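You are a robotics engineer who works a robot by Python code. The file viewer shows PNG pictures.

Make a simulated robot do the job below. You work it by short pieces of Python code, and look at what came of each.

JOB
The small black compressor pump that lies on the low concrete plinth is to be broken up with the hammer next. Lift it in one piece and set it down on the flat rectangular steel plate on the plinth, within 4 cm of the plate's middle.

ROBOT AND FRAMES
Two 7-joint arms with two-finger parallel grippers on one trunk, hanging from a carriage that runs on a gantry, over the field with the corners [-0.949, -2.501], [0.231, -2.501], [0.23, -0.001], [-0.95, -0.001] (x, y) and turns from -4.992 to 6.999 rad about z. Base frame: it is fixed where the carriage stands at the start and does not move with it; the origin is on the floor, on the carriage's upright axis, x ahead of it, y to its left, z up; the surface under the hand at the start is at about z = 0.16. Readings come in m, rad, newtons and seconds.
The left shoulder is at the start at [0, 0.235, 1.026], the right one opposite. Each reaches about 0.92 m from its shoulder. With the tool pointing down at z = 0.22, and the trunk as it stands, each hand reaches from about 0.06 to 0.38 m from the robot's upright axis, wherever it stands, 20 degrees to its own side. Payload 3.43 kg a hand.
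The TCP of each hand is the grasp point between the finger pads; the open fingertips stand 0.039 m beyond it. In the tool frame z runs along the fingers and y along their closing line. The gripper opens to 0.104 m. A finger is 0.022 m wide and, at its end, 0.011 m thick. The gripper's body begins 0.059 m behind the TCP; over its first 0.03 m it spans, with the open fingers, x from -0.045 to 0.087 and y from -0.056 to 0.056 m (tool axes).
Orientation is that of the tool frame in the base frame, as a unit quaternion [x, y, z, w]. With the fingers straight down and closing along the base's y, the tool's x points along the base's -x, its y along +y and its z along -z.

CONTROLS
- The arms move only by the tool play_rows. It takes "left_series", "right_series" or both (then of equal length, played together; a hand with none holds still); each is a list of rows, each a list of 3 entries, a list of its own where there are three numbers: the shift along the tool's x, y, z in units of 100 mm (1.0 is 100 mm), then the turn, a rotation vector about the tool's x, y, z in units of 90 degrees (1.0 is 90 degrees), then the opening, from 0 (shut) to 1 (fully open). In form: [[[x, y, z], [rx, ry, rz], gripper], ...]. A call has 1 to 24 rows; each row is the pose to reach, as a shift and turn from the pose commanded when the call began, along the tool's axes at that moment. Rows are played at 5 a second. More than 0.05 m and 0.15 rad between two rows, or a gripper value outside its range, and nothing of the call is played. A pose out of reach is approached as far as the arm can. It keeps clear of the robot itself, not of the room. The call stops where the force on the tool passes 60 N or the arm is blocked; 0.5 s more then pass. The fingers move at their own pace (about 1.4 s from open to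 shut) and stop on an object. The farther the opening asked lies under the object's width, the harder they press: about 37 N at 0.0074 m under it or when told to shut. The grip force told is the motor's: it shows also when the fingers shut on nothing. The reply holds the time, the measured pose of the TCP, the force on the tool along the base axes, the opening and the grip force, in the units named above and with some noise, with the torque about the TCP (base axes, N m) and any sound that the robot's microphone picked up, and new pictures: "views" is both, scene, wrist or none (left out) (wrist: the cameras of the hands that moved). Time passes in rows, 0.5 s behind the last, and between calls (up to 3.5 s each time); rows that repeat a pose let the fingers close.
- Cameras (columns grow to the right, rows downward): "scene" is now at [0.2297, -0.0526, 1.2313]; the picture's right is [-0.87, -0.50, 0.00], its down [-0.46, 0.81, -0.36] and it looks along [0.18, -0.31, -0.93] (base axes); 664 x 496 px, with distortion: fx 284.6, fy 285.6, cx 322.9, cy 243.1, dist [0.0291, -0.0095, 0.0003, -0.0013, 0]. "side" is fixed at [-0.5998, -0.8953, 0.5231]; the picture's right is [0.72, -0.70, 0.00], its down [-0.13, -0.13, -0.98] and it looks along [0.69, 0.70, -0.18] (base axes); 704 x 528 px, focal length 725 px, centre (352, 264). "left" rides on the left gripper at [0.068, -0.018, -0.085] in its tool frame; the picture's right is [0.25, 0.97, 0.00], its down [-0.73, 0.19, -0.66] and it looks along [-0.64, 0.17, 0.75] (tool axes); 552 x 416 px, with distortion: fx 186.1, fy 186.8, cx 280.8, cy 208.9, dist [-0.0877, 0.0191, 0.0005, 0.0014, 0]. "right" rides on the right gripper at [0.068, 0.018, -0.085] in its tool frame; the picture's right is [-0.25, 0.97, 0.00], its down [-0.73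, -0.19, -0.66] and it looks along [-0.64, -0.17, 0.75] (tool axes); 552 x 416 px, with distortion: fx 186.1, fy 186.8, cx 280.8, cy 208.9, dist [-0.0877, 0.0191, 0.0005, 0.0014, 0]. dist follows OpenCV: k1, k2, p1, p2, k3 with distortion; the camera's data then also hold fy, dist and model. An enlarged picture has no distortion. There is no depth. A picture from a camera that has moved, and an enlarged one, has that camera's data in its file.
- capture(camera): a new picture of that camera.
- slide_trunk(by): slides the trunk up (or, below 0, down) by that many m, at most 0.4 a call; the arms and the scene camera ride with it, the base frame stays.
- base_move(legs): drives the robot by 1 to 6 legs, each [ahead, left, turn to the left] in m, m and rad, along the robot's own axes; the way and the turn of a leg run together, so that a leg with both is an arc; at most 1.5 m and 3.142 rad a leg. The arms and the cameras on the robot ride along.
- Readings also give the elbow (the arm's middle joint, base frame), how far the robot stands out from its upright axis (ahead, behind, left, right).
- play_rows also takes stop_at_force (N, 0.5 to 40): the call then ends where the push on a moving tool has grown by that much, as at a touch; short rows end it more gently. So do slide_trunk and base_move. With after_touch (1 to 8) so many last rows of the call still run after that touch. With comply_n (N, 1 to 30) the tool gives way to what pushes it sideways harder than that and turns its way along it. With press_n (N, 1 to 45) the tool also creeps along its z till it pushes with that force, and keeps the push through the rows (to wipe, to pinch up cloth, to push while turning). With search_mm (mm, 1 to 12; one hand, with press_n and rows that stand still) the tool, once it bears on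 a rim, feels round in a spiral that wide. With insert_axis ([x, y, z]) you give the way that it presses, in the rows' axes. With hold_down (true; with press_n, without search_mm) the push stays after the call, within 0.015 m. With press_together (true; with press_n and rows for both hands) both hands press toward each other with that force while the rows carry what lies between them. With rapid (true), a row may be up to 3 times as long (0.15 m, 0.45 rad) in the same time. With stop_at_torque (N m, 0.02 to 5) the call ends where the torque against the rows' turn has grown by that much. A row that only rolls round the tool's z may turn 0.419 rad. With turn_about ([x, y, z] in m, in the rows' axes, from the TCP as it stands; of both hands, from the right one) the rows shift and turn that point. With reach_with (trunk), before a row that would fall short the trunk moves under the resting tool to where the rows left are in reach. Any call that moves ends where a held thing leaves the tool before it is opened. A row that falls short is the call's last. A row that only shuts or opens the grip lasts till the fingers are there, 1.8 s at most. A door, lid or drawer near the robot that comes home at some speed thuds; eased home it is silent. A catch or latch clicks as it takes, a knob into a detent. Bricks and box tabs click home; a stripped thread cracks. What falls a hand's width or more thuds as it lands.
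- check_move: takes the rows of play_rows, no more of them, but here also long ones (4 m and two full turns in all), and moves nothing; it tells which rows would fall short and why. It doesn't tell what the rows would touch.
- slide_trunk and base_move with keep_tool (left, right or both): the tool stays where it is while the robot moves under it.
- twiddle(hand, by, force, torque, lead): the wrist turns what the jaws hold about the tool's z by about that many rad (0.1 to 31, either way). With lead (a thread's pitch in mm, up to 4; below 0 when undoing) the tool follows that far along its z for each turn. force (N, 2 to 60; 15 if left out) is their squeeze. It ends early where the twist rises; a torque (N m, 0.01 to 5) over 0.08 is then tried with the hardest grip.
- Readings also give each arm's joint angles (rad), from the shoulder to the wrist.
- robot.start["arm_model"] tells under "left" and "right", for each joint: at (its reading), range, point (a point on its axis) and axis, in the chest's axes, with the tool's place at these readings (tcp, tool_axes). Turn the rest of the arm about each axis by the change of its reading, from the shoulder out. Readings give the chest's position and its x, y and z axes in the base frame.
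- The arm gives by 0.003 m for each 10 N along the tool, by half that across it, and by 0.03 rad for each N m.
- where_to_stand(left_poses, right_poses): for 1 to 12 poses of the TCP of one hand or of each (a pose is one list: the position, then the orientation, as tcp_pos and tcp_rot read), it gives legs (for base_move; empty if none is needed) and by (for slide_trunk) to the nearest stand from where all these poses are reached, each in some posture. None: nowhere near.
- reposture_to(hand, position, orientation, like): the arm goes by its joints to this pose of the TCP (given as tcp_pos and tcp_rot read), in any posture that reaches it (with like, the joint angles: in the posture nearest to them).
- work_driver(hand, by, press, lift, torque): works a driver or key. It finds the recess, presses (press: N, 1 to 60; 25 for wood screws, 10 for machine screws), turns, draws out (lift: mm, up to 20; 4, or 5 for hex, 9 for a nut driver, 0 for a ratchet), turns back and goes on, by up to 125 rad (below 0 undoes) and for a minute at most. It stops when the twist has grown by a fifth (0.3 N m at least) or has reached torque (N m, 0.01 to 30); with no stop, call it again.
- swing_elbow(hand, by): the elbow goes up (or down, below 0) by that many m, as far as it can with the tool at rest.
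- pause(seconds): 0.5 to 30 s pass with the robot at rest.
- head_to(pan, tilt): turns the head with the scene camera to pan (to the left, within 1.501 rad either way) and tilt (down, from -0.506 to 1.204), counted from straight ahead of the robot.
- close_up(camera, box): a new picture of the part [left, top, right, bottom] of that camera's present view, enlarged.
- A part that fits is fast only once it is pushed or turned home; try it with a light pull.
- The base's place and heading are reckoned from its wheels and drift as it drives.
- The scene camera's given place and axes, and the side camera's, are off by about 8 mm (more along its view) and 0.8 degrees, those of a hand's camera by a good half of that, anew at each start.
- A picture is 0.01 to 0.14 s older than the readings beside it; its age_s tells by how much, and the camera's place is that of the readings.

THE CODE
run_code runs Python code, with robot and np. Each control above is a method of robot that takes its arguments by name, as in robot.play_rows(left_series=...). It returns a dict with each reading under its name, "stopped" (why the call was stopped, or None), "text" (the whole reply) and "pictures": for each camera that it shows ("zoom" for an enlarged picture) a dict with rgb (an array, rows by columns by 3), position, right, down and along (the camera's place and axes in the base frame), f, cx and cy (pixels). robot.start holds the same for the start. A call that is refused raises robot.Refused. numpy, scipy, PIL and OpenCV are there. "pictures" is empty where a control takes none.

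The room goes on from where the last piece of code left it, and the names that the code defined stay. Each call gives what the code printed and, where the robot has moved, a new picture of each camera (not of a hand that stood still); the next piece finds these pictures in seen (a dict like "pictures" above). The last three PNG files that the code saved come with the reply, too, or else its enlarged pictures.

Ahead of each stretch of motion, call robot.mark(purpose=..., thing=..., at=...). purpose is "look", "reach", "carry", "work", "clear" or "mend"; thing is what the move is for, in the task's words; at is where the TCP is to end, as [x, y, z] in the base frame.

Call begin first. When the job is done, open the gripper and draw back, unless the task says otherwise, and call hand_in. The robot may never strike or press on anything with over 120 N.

Request:
begin()

```text
The code runs in /workdir/runs/start0.
time_s: 0.0
left_tcp_pos: [0.3283, 0.0274, 0.4369]
left_tcp_rot: [0.0, 1.0, 0.0, 0.001]
left_force: [-0.7, 0.1, -0.6]
left_wrist_torque: [-0.04, -0.01, -0.02]
left_opening: 0.104
left_finger_force: 0.1
left_joint angles: [-0.562, -0.237, 0.332, 1.412, 0.572, -1.822, 1.134]
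left_elbow: [0.0135, 0.2246, 0.7117]
right_tcp_pos: [0.3009, -0.2676, 0.4129]
right_tcp_rot: [0.0, 1.0, -0.001, 0.0]
right_force: [0.3, 0.2, 0.1]
right_wrist_torque: [-0.05, 0.03, 0.0]
right_opening: 0.1042
right_finger_force: 0.1
right_joint angles: [0.099, -0.51, 0.372, 1.56, 0.522, -1.709, 0.422]
right_elbow: [-0.0676, -0.2293, 0.7194]
trunk travel left (down, up): [-0.039, 0.601]
robot x, y, heading: [0.0004, 0.0039, -0.001]
stands out: [0.39, 0.154, 0.334, 0.332]
chest position: [-0.0003, -0.001, 1.0254]
chest axes: [[1.0, 0.0, 0.0], [0.0, 1.0, 0.0], [0.0, 0.0, 1.0]]
head pan, tilt: [-1.049, 1.201]
at 0 s; pictures: scene, right, left, side
```

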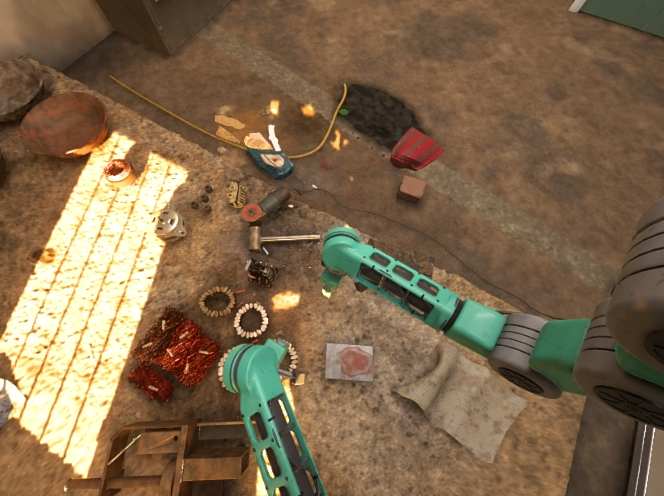

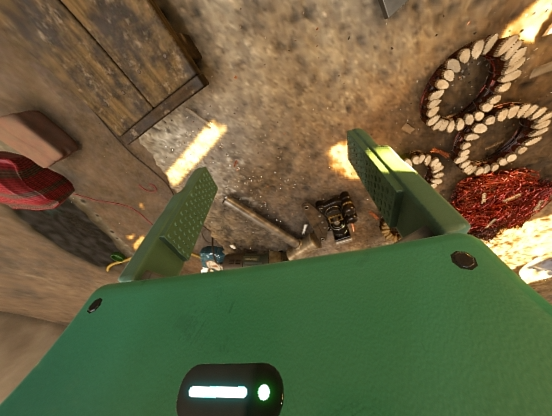

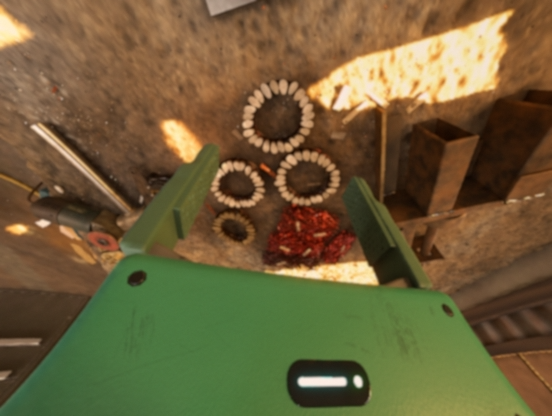

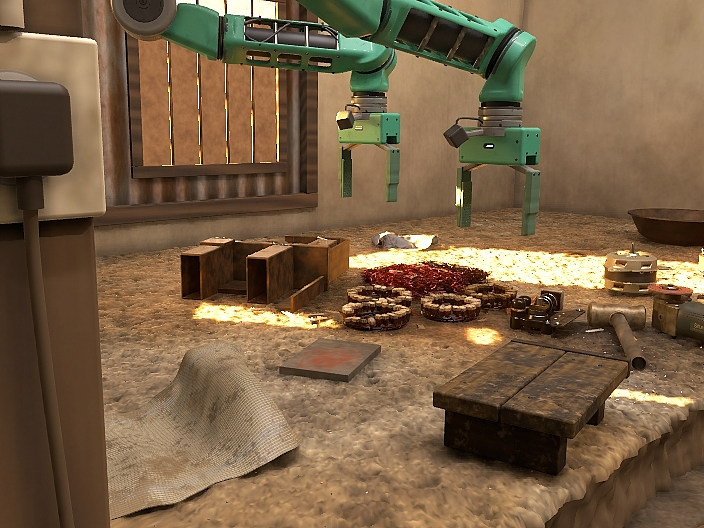

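```python
print(robot.start.keys())
for k,v in robot.start['pictures'].items():
    print(k,{a:b for a,b in v.items() if a!='rgb'})
z1=robot.close_up(camera='scene',box=[225,240,305,300])
z2=robot.close_up(camera='side',box=[490,270,610,360])
z3=robot.close_up(camera='right',box=[290,175,390,250])
for z in (z1,z2,z3):
    print({a:b for a,b in z['pictures']['zoom'].items() if a!='rgb'}, z['pictures']['zoom']['rgb'].shape)
```

```text
dict_keys(['stopped', 'text', 'time_s', 'left_tcp_pos', 'left_tcp_rot', 'left_force', 'left_wrist_torque', 'left_opening', 'left_finger_force', 'left_joint angles', 'left_elbow', 'right_tcp_pos', 'right_tcp_rot', 'right_force', 'right_wrist_torque', 'right_opening', 'right_finger_force', 'right_joint angles', 'right_elbow', 'trunk travel left (down, up)', 'robot x, y, heading', 'stands out', 'chest position', 'chest axes', 'head pan, tilt', 'pictures', 'arm_model'])
scene {'position': array([ 0.2297, -0.0526,  1.2313]), 'right': array([-0.8672, -0.498 ,  0.    ]), 'down': array([-0.4641,  0.8082, -0.3624]), 'along': array([ 0.1805, -0.3142, -0.932 ]), 'f': 284.6, 'cx': 322.9, 'cy': 243.1, 'fy': 285.6, 'dist': array([ 0.0291, -0.0095,  0.0003, -0.0013,  0.    ]), 'model': 'radial', 'age_s': 0.04}
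right {'position': array([ 0.2337, -0.2494,  0.4983]), 'right': array([2.533e-01, 9.674e-01, 9.000e-04]), 'down': array([ 0.729 , -0.1915,  0.6571]), 'along': array([ 0.6359, -0.1658, -0.7538]), 'f': 186.1, 'cx': 280.8, 'cy': 208.9, 'fy': 186.8, 'dist': array([-0.0877,  0.0191,  0.0005,  0.0014,  0.    ]), 'model': 'radial', 'age_s': 0.03}
left {'position': array([0.2614, 0.01  , 0.5207]), 'right': array([-2.521e-01,  9.677e-01,  3.000e-04]), 'down': array([0.729 , 0.1898, 0.6577]), 'along': array([ 0.6364,  0.166 , -0.7533]), 'f': 186.1, 'cx': 280.8, 'cy': 208.9, 'fy': 186.8, 'dist': array([-0.0877,  0.0191,  0.0005,  0.0014,  0.    ]), 'model': 'radial', 'age_s': 0.017}
side {'position': array([-0.5998, -0.8953,  0.5231]), 'right': array([ 0.7163, -0.6977,  0.    ]), 'down': array([-0.1291, -0.1325, -0.9827]), 'along': array([ 0.6857,  0.704 , -0.185 ]), 'f': 725.3, 'cx': 352.0, 'cy': 264.0, 'age_s': 0.067}
{'position': array([ 0.2297, -0.0526,  1.2313]), 'right': array([-0.8672, -0.498 ,  0.    ]), 'down': array([-0.4641,  0.8082, -0.3624]), 'along': array([ 0.1805, -0.3142, -0.932 ]), 'f': 2374.4, 'cx': 812.9, 'cy': 25.8, 'age_s': 0.04} (498, 664, 3)
{'position': array([-0.5998, -0.8953,  0.5231]), 'right': array([ 0.7163, -0.6977,  0.    ]), 'down': array([-0.1291, -0.1325, -0.9827]), 'along': array([ 0.6857,  0.704 , -0.185 ]), 'f': 4255.3, 'cx': -809.6, 'cy': -35.2, 'age_s': 0.067} (528, 704, 3)
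{'position': array([ 0.2337, -0.2494,  0.4983]), 'right': array([2.533e-01, 9.674e-01, 9.000e-04]), 'down': array([ 0.729 , -0.1915,  0.6571]), 'along': array([ 0.6359, -0.1658, -0.7538]), 'f': 993.2, 'cx': -49.4, 'cy': 188.8, 'age_s': 0.03} (417, 552, 3)
at 0 s; pictures: 002_zoom.png, 003_zoom.png, 004_zoom.png
```

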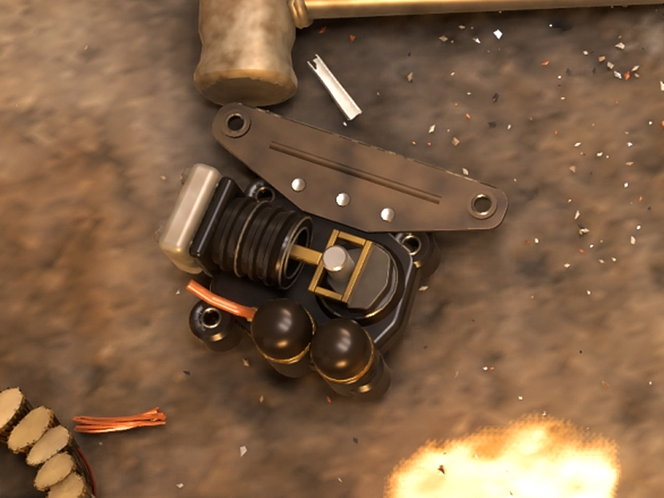

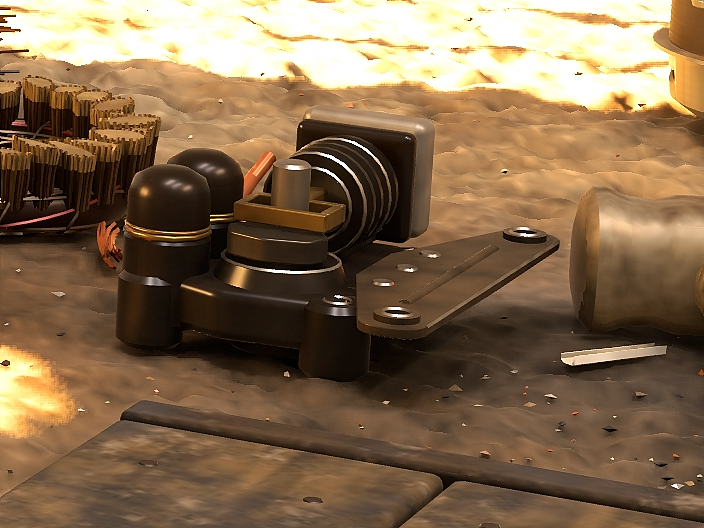

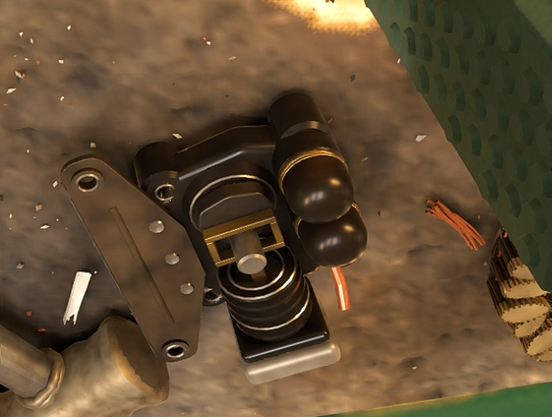

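```python
import cv2
from scipy.spatial.transform import Rotation as R
def ray(c,u,v):
    fx=c['f'];fy=c.get('fy',fx)
    if 'dist' in c:
        K=np.array([[fx,0,c['cx']],[0,fy,c['cy']],[0,0,1]])
        p=cv2.undistortPoints(np.array([[[u,v]]],float),K,np.array(c['dist']))[0,0]
    else: p=((u-c['cx'])/fx,(v-c['cy'])/fy)
    d=np.array(c['right'])*p[0]+np.array(c['down'])*p[1]+np.array(c['along'])
    return np.array(c['position']),d/np.linalg.norm(d)
def tri(obs):
    A=np.zeros((3,3));b=np.zeros(3);rs=[]
    for c,u,v in obs:
        o,d=ray(c,u,v);M=np.eye(3)-np.outer(d,d);A+=M;b+=M@o;rs.append((o,M))
    p=np.linalg.solve(A,b)
    return p,[round(float(np.linalg.norm(M@(p-o))),4) for o,M in rs]
def atz(c,u,v,z):
    o,d=ray(c,u,v);return o+d*(z-o[2])/d[2]
def proj(c,p):
    q=np.array(p)-c['position'];x=q@c['right']/(q@c['along']);y=q@c['down']/(q@c['along'])
    if 'dist' in c:
        k1,k2,p1,p2,k3=c['dist'];r2=x*x+y*y;s=1+k1*r2+k2*r2*r2
        x,y=x*s+2*p1*x*y+p2*(r2+2*x*x),y*s+p1*(r2+2*y*y)+2*p2*x*y
    return np.array([c['cx']+c['f']*x,c['cy']+c.get('fy',c['f'])*y])
c1,c2,c3=[z['pictures']['zoom'] for z in (z1,z2,z3)]
np.set_printoptions(precision=4,suppress=True)
F={'pin':[(336,258),(291,163),(252,263)],'holeA':[(235,122),(524,233),(176,349)],'holeB':[(482,204),(397,314),(87,181)],'post':[(411,243),(338,298),(165,191)],
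'riv1':[(298,184),(430,254),(187,288)],'riv3':[(388,214),(384,282),(156,227)]}
for k,v in F.items():
    o=[(c,*p) for c,p in zip((c1,c2,c3),v)]
    print(k,tri(o),'12',tri(o[:2]),'23',tri(o[1:]),'13',tri(o[::2]))
z4=robot.close_up(camera='scene',box=[305,325,395,395])
z5=robot.close_up(camera='side',box=[265,310,395,405])
z6=robot.close_up(camera='scene',box=[190,170,420,400])
```

```text
pin (array([ 0.5558, -0.2   ,  0.2097]), [0.0047, 0.0057, 0.0057]) 12 (array([ 0.558 , -0.1983,  0.2125]), [0.004, 0.004]) 23 (array([ 0.5462, -0.2061,  0.215 ]), [0.0037, 0.0037]) 13 (array([ 0.5615, -0.199 ,  0.1963]), [0.002, 0.002])
holeA (array([ 0.6434, -0.2352,  0.1778]), [0.0044, 0.0051, 0.0059]) 12 (array([ 0.6455, -0.2333,  0.1806]), [0.0033, 0.0033]) 23 (array([ 0.6328, -0.2404,  0.1831]), [0.0035, 0.0035]) 13 (array([ 0.6505, -0.2355,  0.1645]), [0.0023, 0.0023])
holeB (array([ 0.5204, -0.2598,  0.1794]), [0.0055, 0.0053, 0.0062]) 12 (array([ 0.5238, -0.2574,  0.1815]), [0.0039, 0.0039]) 23 (array([ 0.512 , -0.2648,  0.1845]), [0.0035, 0.0035]) 13 (array([ 0.5279, -0.2608,  0.1612]), [0.0028, 0.0028])
post (array([ 0.5401, -0.2283,  0.1742]), [0.0051, 0.0056, 0.0065]) 12 (array([ 0.5433, -0.2261,  0.1768]), [0.0037, 0.0037]) 23 (array([ 0.5303, -0.2339,  0.18  ]), [0.0038, 0.0038]) 13 (array([ 0.5479, -0.2283,  0.1558]), [0.0019, 0.0019])
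riv1 (array([ 0.6011, -0.2253,  0.1767]), [0.0047, 0.0053, 0.0059]) 12 (array([ 0.6035, -0.2233,  0.1793]), [0.0036, 0.0036]) 23 (array([ 0.591 , -0.2307,  0.1821]), [0.0035, 0.0035]) 13 (array([ 0.608 , -0.2252,  0.1623]), [0.0023, 0.0023])
riv3 (array([ 0.5565, -0.2345,  0.1776]), [0.0053, 0.0054, 0.006]) 12 (array([ 0.5593, -0.2322,  0.1799]), [0.004, 0.004]) 23 (array([ 0.5472, -0.24  ,  0.1831]), [0.0034, 0.0034]) 13 (array([ 0.5635, -0.2345,  0.1616]), [0.0027, 0.0027])
at 0 s; pictures: 005_zoom.png, 006_zoom.png, 007_zoom.png
```

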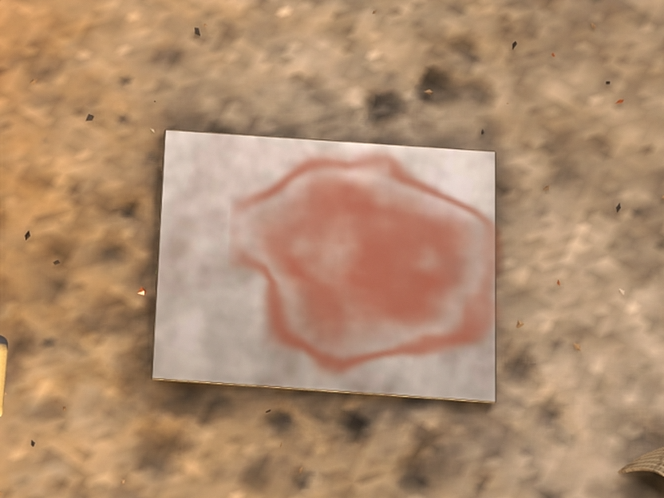

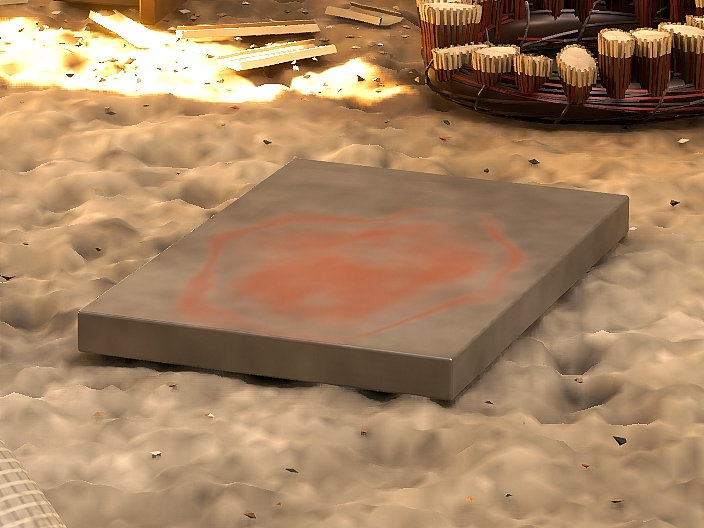

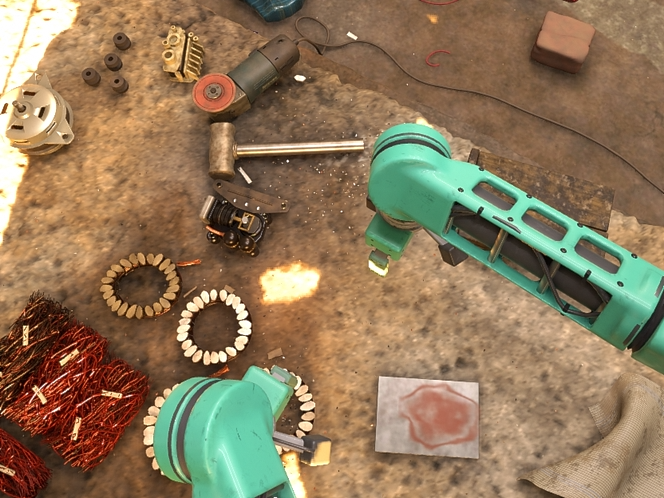

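```python
c4,c5=[z['pictures']['zoom'] for z in (z4,z5)]
P={'TL':[(166,130),(629,196)],'TR':[(495,152),(452,359)],'BR':[(494,402),(79,312)],'BL':[(153,378),(297,158)]}
for k,v in P.items(): print(k,tri([(c4,*v[0]),(c5,*v[1])]))
z7=robot.close_up(camera='side',box=[425,115,585,245])
z8=robot.close_up(camera='side',box=[310,100,440,210])
z9=robot.close_up(camera='scene',box=[305,260,355,305])
print(robot.start['arm_model'])
```

```text
TL (array([ 0.2394, -0.0958,  0.1683]), [0.0051, 0.0051])
TR (array([ 0.0958, -0.1665,  0.1691]), [0.0051, 0.0051])
BR (array([ 0.0478, -0.0672,  0.17  ]), [0.0049, 0.0049])
BL (array([0.1909, 0.0028, 0.1699]), [0.0053, 0.0053])
{'left': {'at': [-0.56235, -0.23649, 0.33214, 1.41127, 0.57264, -1.82212, 1.13516], 'range': [[-1.8675, 1.8675], [-1.15192, 2.16421], [-0.45379, 1.65806], [0.03491, 2.56563], [-2.86234, 2.86234], [-2.86234, 2.86234], [-3.00197, 3.00197]], 'point': [[0.0, 0.2359, 0.1028], [0.0, 0.2359, 0.0], [-0.0321, 0.2561, -0.1572], [0.0126, 0.228, -0.3146], [0.1123, 0.1651, -0.3597], [0.3285, 0.0289, -0.376], [0.3285, 0.0289, -0.446]], 'axis': [[0.0, 0.0, 1.0], [-0.5332, -0.846, 0.0], [-0.5332, -0.846, 0.0], [-0.5332, -0.846, 0.0], [-0.8443, 0.5321, 0.0638], [-0.785, -0.3656, 0.5001], [0.0, -0.0001, 1.0]], 'slides': [False, False, False, False, False, False, False], 'tcp': [0.3286, 0.0289, -0.5905], 'tool_axes': [[-1.0, -0.0001, 0.0], [-0.0001, 1.0, 0.0001], [0.0, 0.0001, -1.0]]}, 'right': {'at': [0.09913, -0.50946, 0.37228, 1.56102, 0.52116, -1.70903, 0.42202], 'range': [[-1.8675, 1.8675], [-1.15192, 2.16421], [-0.45379, 1.65806], [0.03491, 2.56563], [-2.86234, 2.86234], [-2.86234, 2.86234], [-3.00197, 3.00197]], 'point': [[0.0, -0.2359, 0.1028], [0.0, -0.2359, 0.0], [-0.0785, -0.2281, -0.1411], [-0.0635, -0.2296, -0.3065], [0.0496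, -0.2408, -0.3612], [0.3017, -0.2659, -0.3987], [0.3018, -0.2659, -0.4687]], 'axis': [[0.0, 0.0, -1.0], [-0.0989, -0.9951, 0.0], [-0.0989, -0.9951, 0.0], [-0.0989, -0.9951, 0.0], [0.9844, -0.0978, -0.1465], [0.3552, -0.79, -0.4997], [0.0003, -0.0005, -1.0]], 'slides': [False, False, False, False, False, False, False], 'tcp': [0.3018, -0.266, -0.6132], 'tool_axes': [[-1.0, -0.0005, -0.0003], [-0.0005, 1.0, -0.0005], [0.0003, -0.0005, -1.0]]}}
at 0 s; pictures: 008_zoom.png, 009_zoom.png, 010_zoom.png
```

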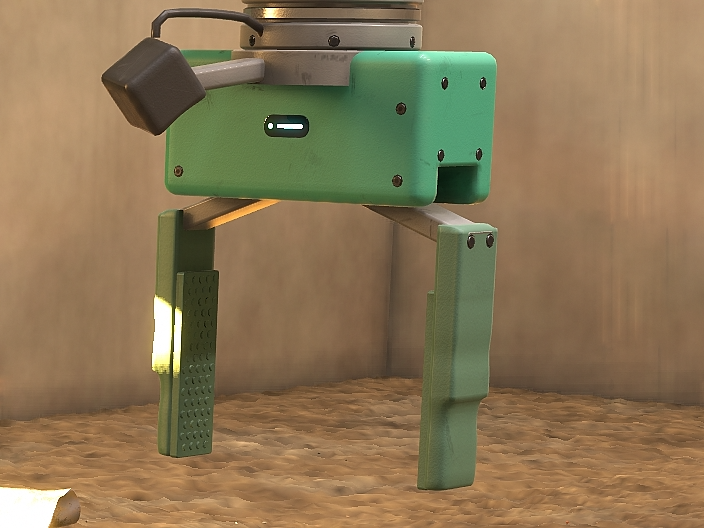

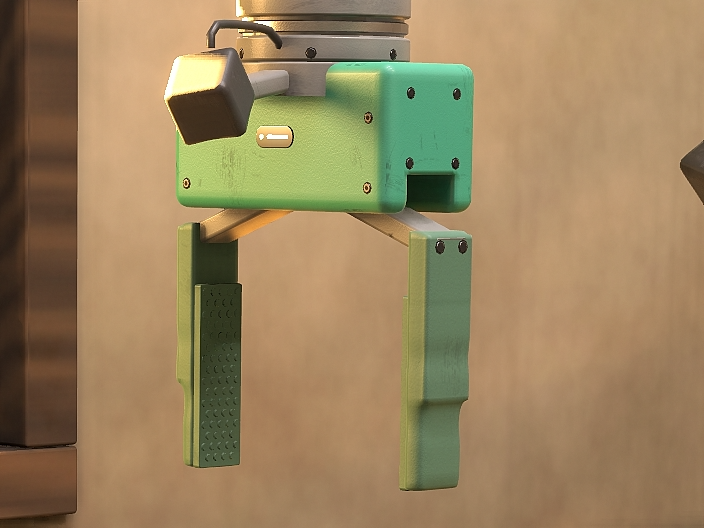

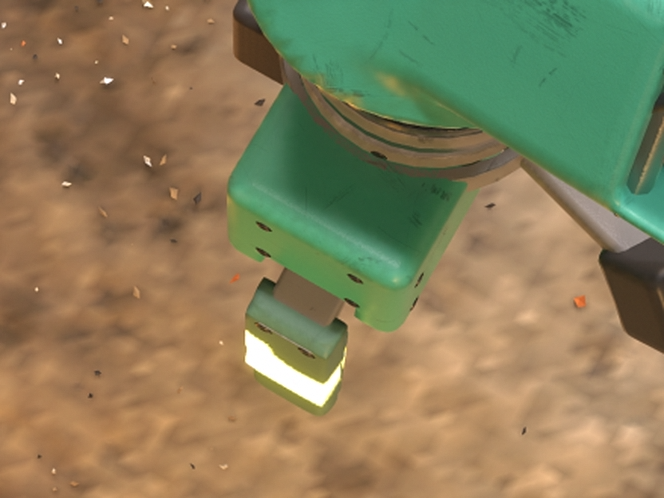

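```python
z10=robot.close_up(camera='right',box=[350,0,450,75])
z11=robot.close_up(camera='left',box=[180,0,280,75])
z12=robot.close_up(camera='right',box=[150,100,450,300])
```

```text
at 0 s; pictures: 011_zoom.png, 012_zoom.png, 013_zoom.png
```

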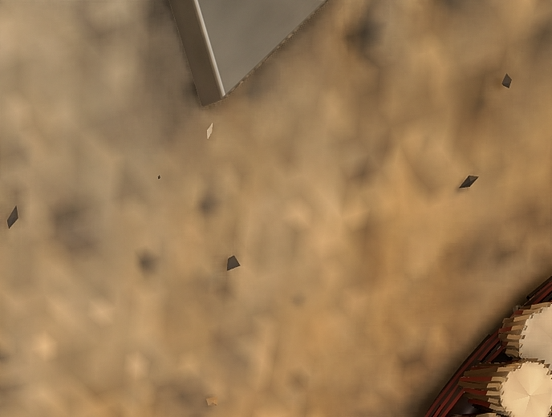

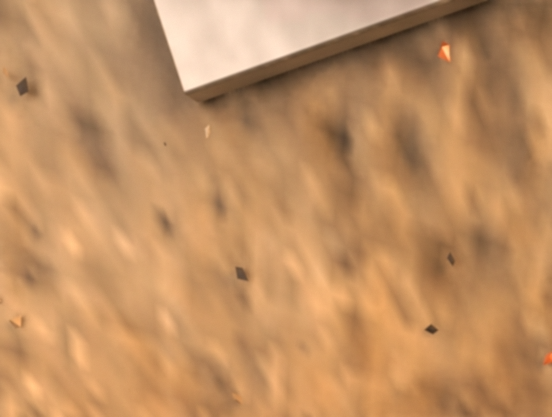

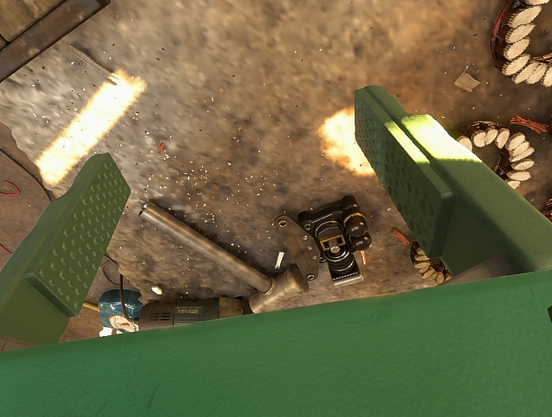

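```python
from scipy.optimize import least_squares
c7,c8,c9,c10,c11,c12=[z['pictures']['zoom'] for z in (z7,z8,z9,z10,z11,z12)]
rt=np.array([0.3012,-0.2672,0.4127]);lt=np.array([0.3283,0.0277,0.436])
known=[('side',c7,(178,456),rt+[-.0105,.052,-.039]),('side',c7,(212,453),rt+[.0105,.052,-.039]),('side',c7,(418,488),rt+[-.0105,-.052,-.039]),('side',c7,(473,485),rt+[.0105,-.062,-.039]),
('side',c8,(200,467),lt+[-.0105,.052,-.039]),('side',c8,(239,464),lt+[.0105,.052,-.039]),('side',c8,(400,488),lt+[-.0105,-.052,-.039]),('side',c8,(458,486),lt+[.0105,-.062,-.039]),
('right',c12,(355,90),rt+[-.0105,.052,-.039]),('right',c12,(356,135),rt+[.0105,.052,-.039]),('right',c12,(109,153),rt+[-.0105,-.052,-.039]),('right',c12,(131,190),rt+[.0105,-.052,-.039]),
('scene',c9,(254,375),rt+[.0105,.063,-.039]),('scene',c9,(325,416),rt+[-.0105,.063,-.039])]
for n,c,uv,p in known: print(n,uv,proj(c,p))
pts={k:[(n,c,p) for n,c,p in zip(('scene','side','right'),(c1,c2,c3),v)] for k,v in F.items()}
for k,v in P.items(): pts[k]=[('scene',c4,v[0]),('side',c5,v[1])]
pts['TL']+=[('right',c10,(223,96)),('left',c11,(185,92))]
pts['chip1']=[('scene',c4,(90,117)),('right',c10,(233,263)),('left',c11,(241,273))]
pts['chip2']=[('scene',c4,(27,235)),('right',c10,(469,181)),('left',c11,(431,329))]
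pts['chip3']=[('scene',c4,(197,32)),('right',c10,(12,217)),('left',c11,(22,87))]
pts['chip4']=[('scene',c4,(56,262)),('right',c10,(507,80)),('left',c11,(451,259))]
names=['scene','side','right','left']
sig={'scene':(.006,.009),'side':(.006,.009),'right':(.003,.005),'left':(.003,.005)}
def adj(c,d):
    r=R.from_rotvec(d[3:]);o=dict(c);o['position']=c['position']+d[:3]
    for a in('right','down','along'):o[a]=r.apply(c[a])
    return o
keys=list(pts)
def res(x):
    D={n:x[6*i:6*i+6] for i,n in enumerate(names)};X=x[24:].reshape(-1,3);r=[]
    for n in names: r+=list(D[n][:3]/sig[n][0])+list(D[n][3:]/sig[n][1])
    for n,c,uv,p in known:
        o,d=ray(adj(c,D[n]),*uv);r+=list(np.cross(d,p-o)/.0012)
    for k,p in zip(keys,X):
        for n,c,uv in pts[k]:
            o,d=ray(adj(c,D[n]),*uv);r+=list(np.cross(d,p-o)/.0008)
    return np.array(r)
x0=np.r_[np.zeros(24),np.concatenate([tri([(c,*uv) for n,c,uv in pts[k]])[0] for k in keys])]
s=least_squares(res,x0);D={n:s.x[6*i:6*i+6] for i,n in enumerate(names)};X=dict(zip(keys,s.x[24:].reshape(-1,3)))
print(s.cost,D)
for k in X:print(k,X[k])
a1,a2,a3=adj(c1,D['scene']),adj(c2,D['side']),adj(c3,D['right'])
print('plate',np.mean([X[k] for k in P],0))
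```

```text
side (178, 456) [161.4301 451.5463]
side (212, 453) [195.1134 446.4428]
side (418, 488) [396.4377 479.6601]
side (473, 485) [453.4859 476.6544]
side (200, 467) [181.8437 465.4628]
side (239, 464) [221.1777 461.9116]
side (400, 488) [377.9806 484.7565]
side (458, 486) [437.4106 482.7142]
right (355, 90) [359.6132 106.7585]
right (356, 135) [360.1498 153.405 ]
right (109, 153) [120.5244 165.6688]
right (131, 190) [141.5871 202.057 ]
scene (254, 375) [268.6149 364.9638]
scene (325, 416) [335.8865 403.3658]
12.880553951270654 {'scene': array([ 0.    , -0.0014, -0.0072, -0.0053,  0.0011,  0.0013]), 'side': array([-0.0038,  0.0038,  0.0027, -0.0049, -0.0029,  0.002 ]), 'right': array([ 0.0059,  0.0011,  0.0018,  0.0064, -0.0055,  0.0023]), 'left': array([-0.0036, -0.0022,  0.0016, -0.0024,  0.0036, -0.0044])}
pin [ 0.5508 -0.1998  0.2176]
holeA [ 0.6374 -0.2344  0.1863]
holeB [ 0.5173 -0.2586  0.1868]
post [ 0.5363 -0.2275  0.1819]
riv1 [ 0.5959 -0.2246  0.1849]
riv3 [ 0.5523 -0.2336  0.1854]
TL [ 0.2352 -0.0987  0.1708]
TR [ 0.0924 -0.1693  0.1716]
BR [ 0.0442 -0.071   0.1716]
BL [ 0.1863 -0.0013  0.1719]
chip1 [ 0.2702 -0.0856  0.1585]
chip2 [ 0.2689 -0.0246  0.1587]
chip3 [ 0.2447 -0.1475  0.1576]
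chip4 [ 0.2507 -0.0213  0.1589]
plate [ 0.1395 -0.0851  0.1715]
at 0 s; pictures: none, as the robot has not moved
```

```python
from PIL import Image, ImageDraw
u=X['holeA']-X['holeB'];u[2]=0;u/=np.linalg.norm(u);v=np.array([-u[1],u[0],0]);print(np.degrees(np.arctan2(u[1],u[0])))
O=X['pin'].copy();O[2]=0
def L(p): q=p-O;return np.array([q@u,q@v,q[2]])
def W(a,b,z): return O+a*u+b*v+np.array([0,0,z])
for k in F: print(k,L(X[k]))
G={'dome1c':[(282,330),(205,185),(331,232)],'dome2c':[(342,350),(168,203),(317,186)],'tubeend':[(192,286),(268,157),(346,308)],'cylmouth':[(297,251),(316,203),(262,272)]}
for k,vv in G.items():
    p,e=tri([(c,*q) for c,q in zip((a1,a2,a3),vv)]);print(k,L(p),e)
for i,(c,nm) in enumerate(((c1,'a'),(c2,'b'),(c3,'c'))):
    im=(255*(c['rgb']/255.)**0.55).astype(np.uint8)
    box={'a':(130,80,530,420),'b':(90,80,590,400),'c':(40,70,400,400)}[nm]
    Image.fromarray(im).crop(box).resize(((box[2]-box[0])*3,(box[3]-box[1])*3),Image.LANCZOS).save(nm+'.png')
```

```text
11.373564284033598
pin [0.     0.     0.2176]
holeA [ 0.078  -0.051   0.1863]
holeB [-0.0445 -0.051   0.1868]
post [-0.0197 -0.0243  0.1819]
riv1 [ 0.0393 -0.0332  0.1849]
riv3 [-0.0052 -0.0335  0.1854]
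dome1c [0.0142 0.0338 0.2023] [0.0011, 0.001, 0.0006]
dome2c [-0.0144  0.0342  0.2023] [0.0006, 0.0003, 0.0005]
tubeend [0.0597 0.0294 0.2046] [0.0008, 0.0007, 0.0011]
cylmouth [0.0235 0.0001 0.201 ] [0.0013, 0.0012, 0.0022]
at 0 s; pictures: a.png, b.png, c.png
```

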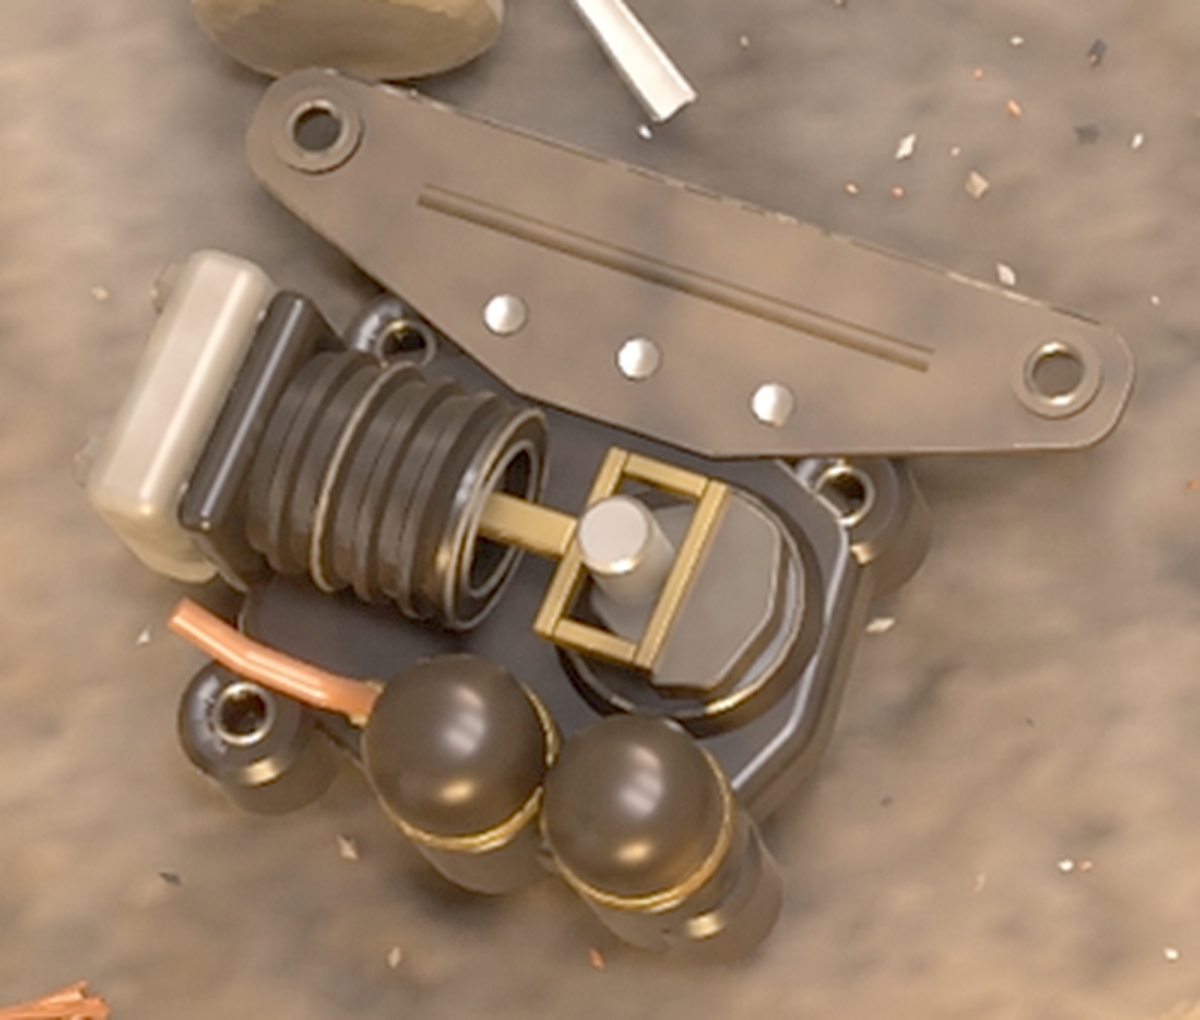

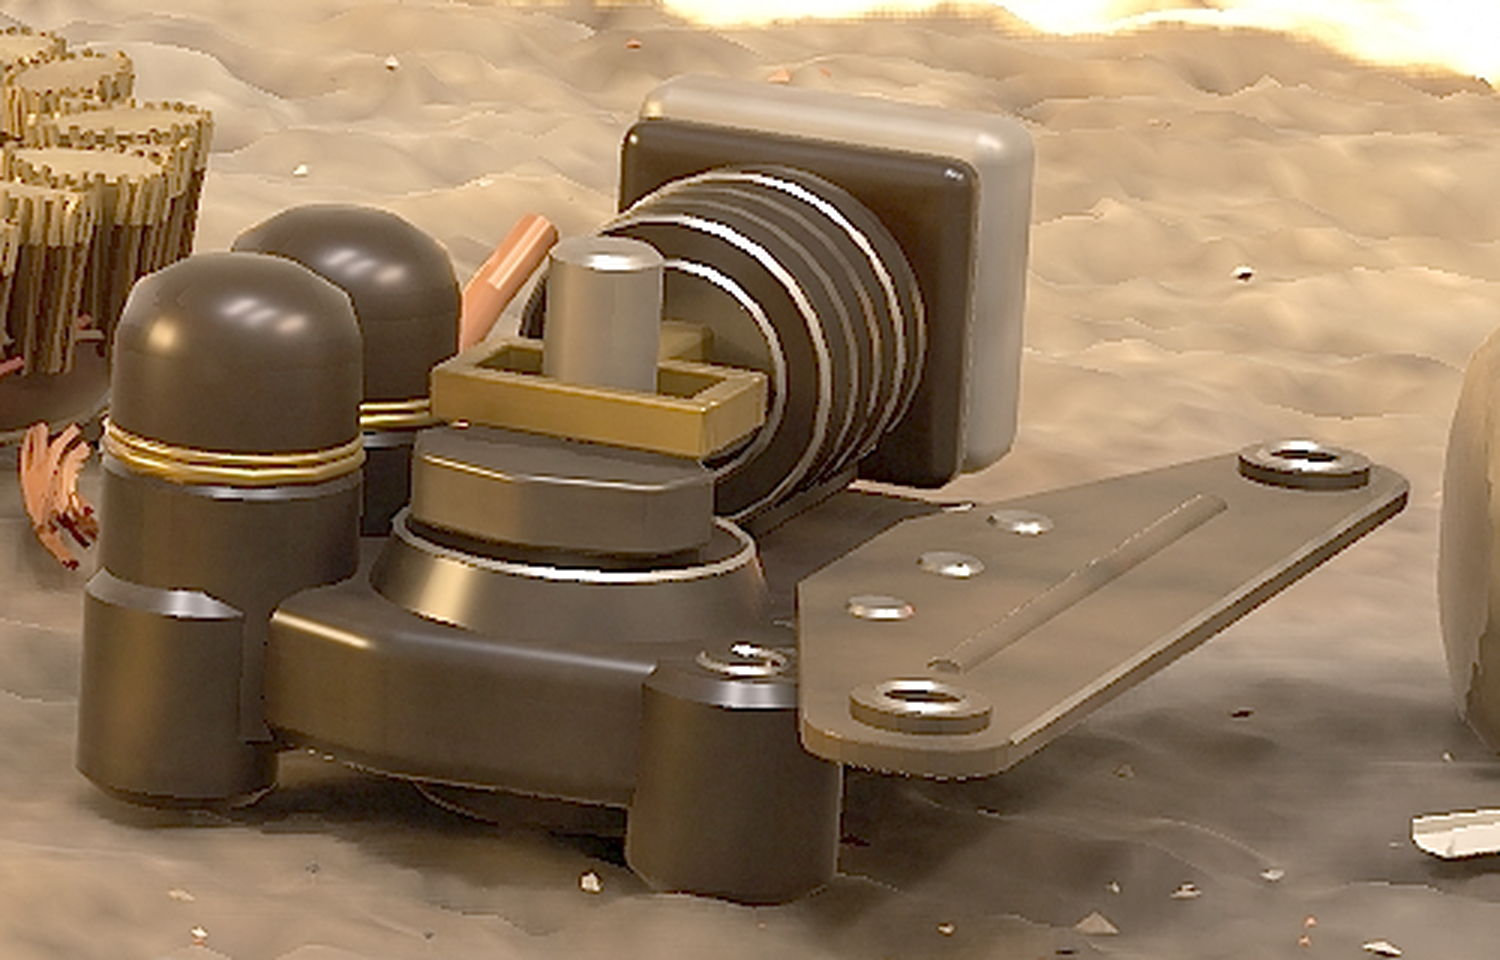

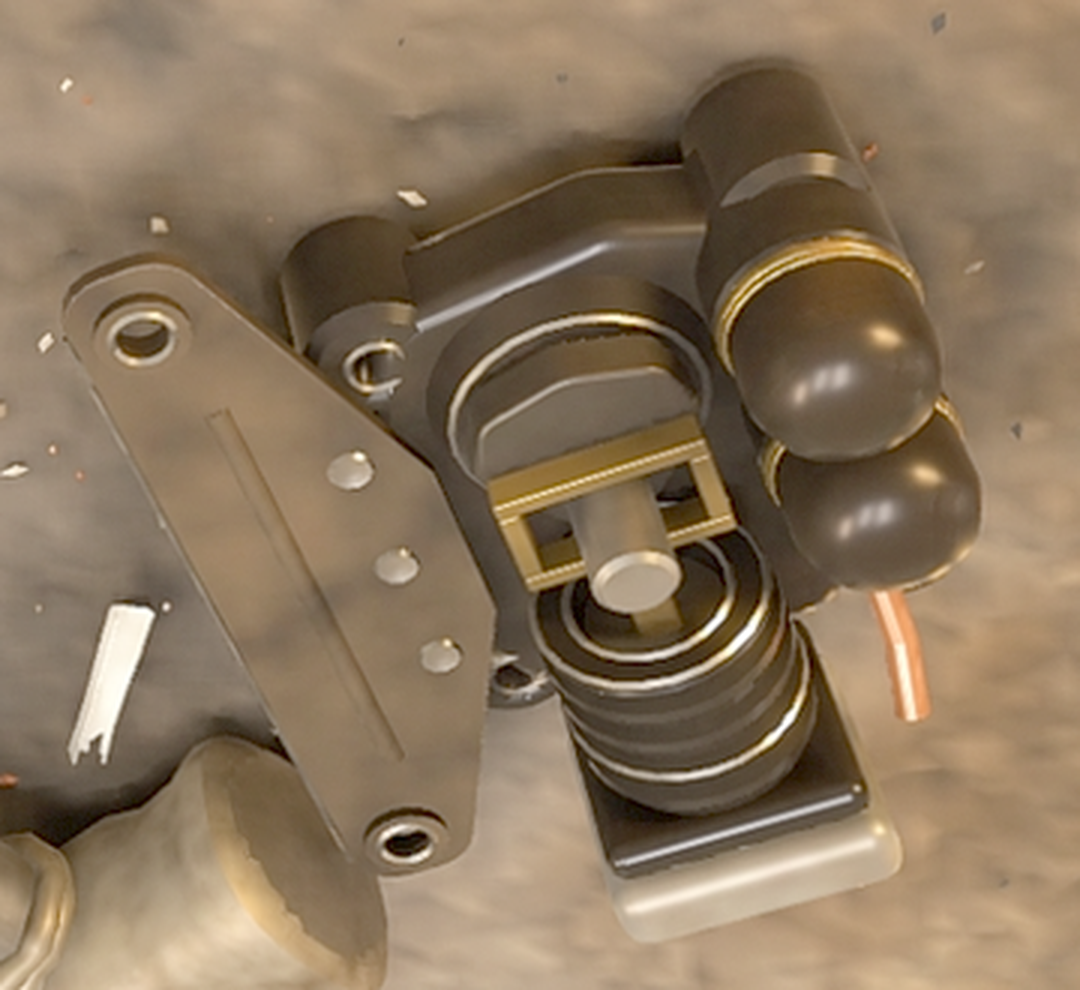

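```python
def A_(x,y,z): return L(atz(a1,130+x/3,80+y/3,z))
def C_(x,y,z): return L(atz(a3,40+x/3,70+y/3,z))
def T_(a=None,b=None,c=None):
    o=[]
    if a:o.append((a1,130+a[0]/3,80+a[1]/3))
    if b:o.append((a2,90+b[0]/3,80+b[1]/3))
    if c:o.append((a3,40+c[0]/3,70+c[1]/3))
    p,e=tri(o);return L(p),e
print('flange -v top',T_((292,300),(965,168),(618,866)))
print('flange +v top',T_((192,522),(632,128),(862,795)))
print('head far',A_(195,252,.221),A_(88,492,.221),C_(628,942,.221),C_(900,870,.221))
print('bracket outer',A_(340,72,.185),A_(1100,328,.185),'inner',A_(520,392,.185),A_(710,455,.185),'ends',A_(247,150,.185),A_(1135,385,.185))
print('body edge',A_(845,530,.181),A_(843,570,.181),A_(797,722,.181),A_(738,782,.181),C_(603,243,.181),C_(420,325,.181),A_(243,610,.181))
print('posts',A_(243,712,.182),A_(403,342,.182),A_(843,492,.182))
print('dome',A_(455,748,.205),A_(635,805,.205),A_(365,740,.205),A_(725,815,.205))
print('cyl',A_(530,408,.203),A_(450,628,.203),A_(330,352,.203),A_(265,565,.203))
print('post foot',C_(350,218,.16),C_(760,62,.16))
print('hammer',C_(210,738,.18),C_(380,900,.19),A_(340,75,.18))
for h,p in (('g',W(.02,0,.215)),):
    print(p)
```

```text
flange -v top (array([ 0.0597, -0.018 ,  0.2173]), [0.0005, 0.0003, 0.0003])
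flange +v top (array([0.0597, 0.0183, 0.2171]), [0.0001, 0.0004, 0.0004])
head far [ 0.0749 -0.019   0.221 ] [0.0747 0.0197 0.221 ] [ 0.0731 -0.0212  0.221 ] [0.0742 0.0193 0.221 ]
bracket outer [ 0.0786 -0.0611  0.185 ] [-0.0478 -0.06    0.185 ] inner [ 0.032  -0.0224  0.185 ] [ 0.0008 -0.0224  0.185 ] ends [ 0.087  -0.0448  0.185 ] [-0.0562 -0.0532  0.185 ]
body edge [-0.022  -0.0188  0.181 ] [-0.0241 -0.0129  0.181 ] [-0.0264  0.0111  0.181 ] [-0.0215  0.0225  0.181 ] [-0.0267  0.0109  0.181 ] [-0.0235 -0.0163  0.181 ] [0.0593 0.0217 0.181 ]
posts [0.0525 0.0364 0.182 ] [ 0.0529 -0.0247  0.182 ] [-0.0197 -0.0241  0.182 ]
dome [0.0135 0.0352 0.205 ] [-0.0147  0.0347  0.205 ] [0.0265 0.0383 0.205 ] [-0.0277  0.0318  0.205 ]
cyl [ 0.0241 -0.0166  0.203 ] [0.022  0.0184 0.203 ] [ 0.0558 -0.0151  0.203 ] [0.0517 0.0183 0.203 ]
post foot [-0.0288 -0.0213  0.16  ] [-0.0302  0.0392  0.16  ]
hammer [ 0.0474 -0.0733  0.18  ] [ 0.0867 -0.0591  0.19  ] [ 0.0801 -0.0619  0.18  ]
[ 0.5704 -0.1958  0.215 ]
at 0 s; pictures: none, as the robot has not moved
```

```python
print('yoke',A_(617,447,.205),A_(727,483,.205),A_(652,665,.205),A_(537,628,.205),C_(527,590,.205),C_(492,512,.205),C_(737,527,.205))
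yaw=np.arctan2(u[1],u[0])
def Q(yaw): return (R.from_euler('z',yaw)*R.from_quat([0,1,0,0]))
G=W(.018,.0145,.229);print(G)
PC=np.mean([X[k] for k in P],0)
gp=list(G)+list(Q(yaw).as_quat());gu=list(G+[0,0,.1])+list(Q(yaw).as_quat())
py=np.radians(26.3)
pp=[PC[0],PC[1]+.01,.241]+list(Q(py).as_quat());pu=[PC[0],PC[1]+.01,.33]+list(Q(py).as_quat())
for ps in ([gp,gu],[pp,pu],[gp,gu,pp,pu]):
    try: print(robot.where_to_stand(right_poses=[[float(a) for a in p] for p in ps])['text'])
    except Exception as e: print(e)
sc=adj(robot.start['pictures']['scene'],D['scene'])
for uv in ((588,400),(572,490),(620,490),(430,262),(365,236),(245,420),(110,430)): print(uv,atz(sc,*uv,.16))
sd=adj(robot.start['pictures']['side'],D['side'])
for uv in ((434,392),(567,424),(630,362),(512,340)): print('stool',atz(sd,*uv,.25))
print(atz(sd,557,474,.16))
```

```text
yoke [ 0.0088 -0.0147  0.205 ] [-0.0088 -0.0148  0.205 ] [-0.0089  0.0145  0.205 ] [0.0092 0.0147 0.205 ] [ 0.0094 -0.0153  0.205 ] [-0.0079 -0.0153  0.205 ] [0.0102 0.0145 0.205 ]
[ 0.5656 -0.182   0.229 ]
legs: [[0.2271, 0.0, 0.0], [0.0, 0.0, 0.524]]
by: 0.0
legs: [[0.075, 0.0, 0.0]]
by: 0.0
legs: [[0.2271, 0.0, 0.0], [0.0, 0.0, 0.262]]
by: 0.0
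(588, 400) [-0.5884 -0.3774  0.16  ]
(572, 490) [-0.595  -0.1105  0.16  ]
(620, 490) [-0.7197 -0.1816  0.16  ]
(430, 262) [ 0.0332 -0.5598  0.16  ]
(365, 236) [ 0.3028 -0.531   0.16  ]
(245, 420) [0.3484 0.2303 0.16  ]
(110, 430) [0.6994 0.4582 0.16  ]
stool [-0.0326 -0.4297  0.25  ]
stool [-0.0062 -0.5702  0.25  ]
stool [ 0.2165 -0.527   0.25  ]
stool [ 0.1906 -0.3781  0.25  ]
[ 0.0598 -0.5268  0.16  ]
at 0 s; pictures: scene, side
```

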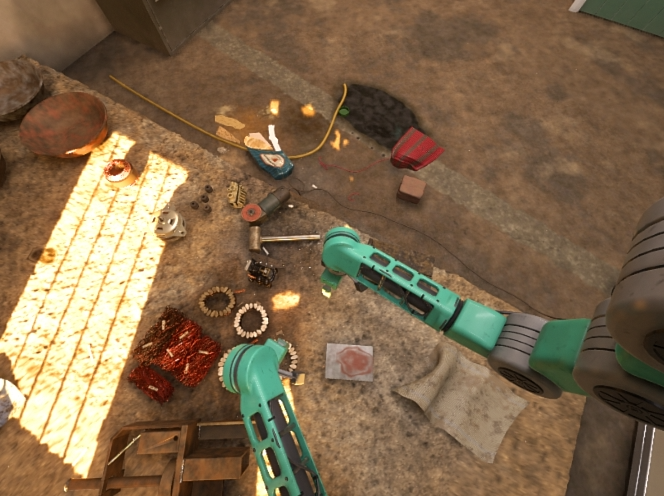

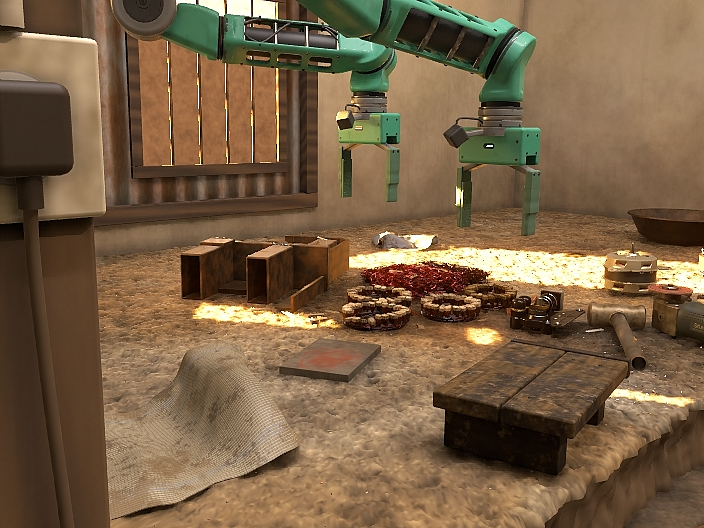

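```python
cmd={'p':np.array(robot.start['right_tcp_pos']),'r':R.from_quat([0,1,0,0])}
def rows_for(poses,base=None):
    b=base or cmd;out=[]
    for p,r,g in poses:
        out.append([[float(a) for a in b['r'].inv().apply(np.array(p)-b['p'])*10],[float(a) for a in (b['r'].inv()*r).as_rotvec()/(np.pi/2)],float(g)])
    return out
def rel(p,yw,b):
    Rz=R.from_euler('z',-b[2]);return Rz.apply(np.array(p)-[b[0],b[1],0]),Q(yw-b[2])
for b in ((.225,0,0),(.225,-.05,0),(.225,-.1,0),(.225,0,.26),(.225,-.05,.26),(.2,-.05,0)):
    ps=[(*rel(G+[0,0,dz],yaw,b),1) for dz in (.1,.05,0,-.01)]
    print(b,robot.check_move(right_series=rows_for(ps))['text'])
for b in ((0,0,0),(-.05,0,0),(-.1,0,0),(-.15,0,0),(-.2,0,0),(-.1,0,.26)):
    ps=[(*rel(np.array(pp[:3])+[0,0,dz],py,b),1) for dz in (.09,.05,0,-.01)]
    print(b,robot.check_move(right_series=rows_for(ps))['text'])
```

```text
(0.225, 0, 0) every row is in reach
(0.225, -0.05, 0) every row is in reach
(0.225, -0.1, 0) right hand would fall short: row 1, 2, 3, 4 (row 1: the arm would meet the other arm; short by 0.004 m and 0.0 rad; no clear posture reaches the last pose from here; with reach_with the robot looks for a place from which the rows are in reach)
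(0.225, 0, 0.26) every row is in reach
(0.225, -0.05, 0.26) every row is in reach
(0.2, -0.05, 0) every row is in reach
(0, 0, 0) every row is in reach
(-0.05, 0, 0) every row is in reach
(-0.1, 0, 0) every row is in reach
(-0.15, 0, 0) right hand would fall short: row 3, 4 (row 3: the arm would meet the other arm; short by 0.02 m and 0.0 rad; no clear posture reaches the last pose from here; it does with the tool turned by [0.122, -0.227, 0.0] rad about the base axes; with reach_with the robot looks for a place from which the rows are in reach)
(-0.2, 0, 0) right hand would fall short: row 1, 2, 3, 4 (row 1: the arm would meet the other arm; short by 0.011 m and 0.017 rad; no clear posture reaches the last pose from here; with reach_with the robot looks for a place from which the rows are in reach)
(-0.1, 0, 0.26) every row is in reach
at 0 s; pictures: scene, side
```

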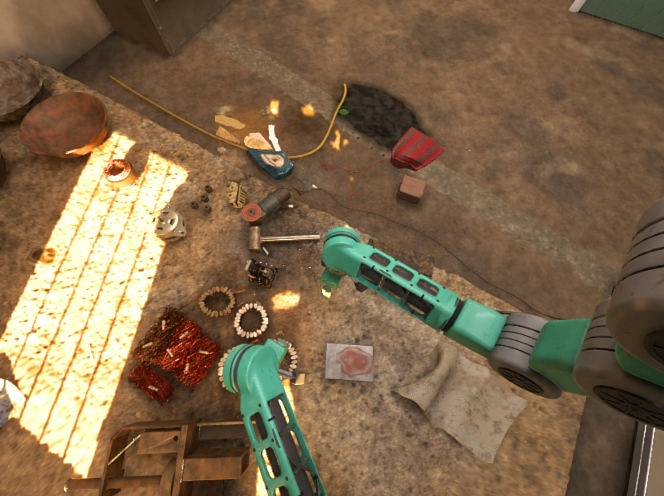

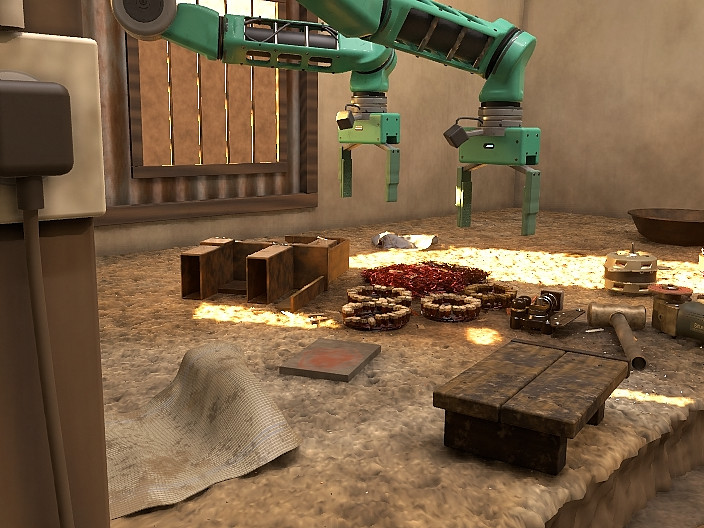

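```python
from scipy.spatial.transform import Slerp
def show(r):
    print(r['stopped'],{k:r[k] for k in ('time_s','right_tcp_pos','right_tcp_rot','right_force','right_wrist_torque','right_opening','right_finger_force','right_joint angles','robot x, y, heading','chest position') if k in r})
def sync(r): cmd['p']=np.array(r['right_tcp_pos']);cmd['r']=R.from_quat(r['right_tcp_rot'])
def line(p,r,g0,g1,n):
    sl=Slerp([0,1],R.concatenate([cmd['r'],r]));out=[]
    for i in range(1,n+1):
        t=i/n;s=t*t*(3-2*t);out.append((cmd['p']+(np.array(p)-cmd['p'])*s,sl(s),g0+(g1-g0)*s))
    return out
robot.mark(purpose='reach',thing='small black compressor pump',at=[float(a) for a in G])
r=robot.base_move(legs=[[0.223,-0.008,0]]);show(r);sync(r)
ps=line(G+[0,0,.065],Q(yaw),1,.82,9)
ck=robot.check_move(right_series=rows_for(ps))['text'];print(ck)
if r['stopped'] is None and 'every row' in ck:
    r=robot.play_rows(right_series=rows_for(ps));show(r);cmd['p'],cmd['r']=ps[-1][:2]
    zs=robot.close_up(camera='side',box=[465,205,635,345])['pictures']['zoom']
    zr=robot.close_up(camera='right',box=[150,90,430,300])['pictures']['zoom']
```

```text
None {'time_s': 2.1, 'right_tcp_pos': [0.5226, -0.2744, 0.4136], 'right_tcp_rot': [-0.001, 1.0, -0.001, 0.001], 'right_force': [-0.7, -1.0, 1.3], 'right_wrist_torque': [0.01, 0.02, 0.0], 'right_opening': 0.1042, 'right_finger_force': 0.0, 'right_joint angles': [0.099, -0.51, 0.372, 1.562, 0.522, -1.709, 0.422], 'robot x, y, heading': [0.2199, -0.0061, 0.001], 'chest position': [0.2202, -0.0087, 1.026]}
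every row is in reach
None {'time_s': 4.3, 'right_tcp_pos': [0.5635, -0.1829, 0.2922], 'right_tcp_rot': [-0.098, 0.995, 0.0, -0.003], 'right_force': [-0.1, 0.4, 0.5], 'right_wrist_torque': [-0.02, 0.03, -0.02], 'right_opening': 0.0858, 'right_finger_force': 0.1, 'right_joint angles': [-0.178, -0.115, 0.178, 1.056, 0.372, -1.326, 0.354], 'robot x, y, heading': [0.2202, -0.0061, 0.001], 'chest position': [0.2184, -0.0084, 1.0258]}
at 4 s; pictures: scene, right, left, side, 034_zoom.png, 035_zoom.png
```

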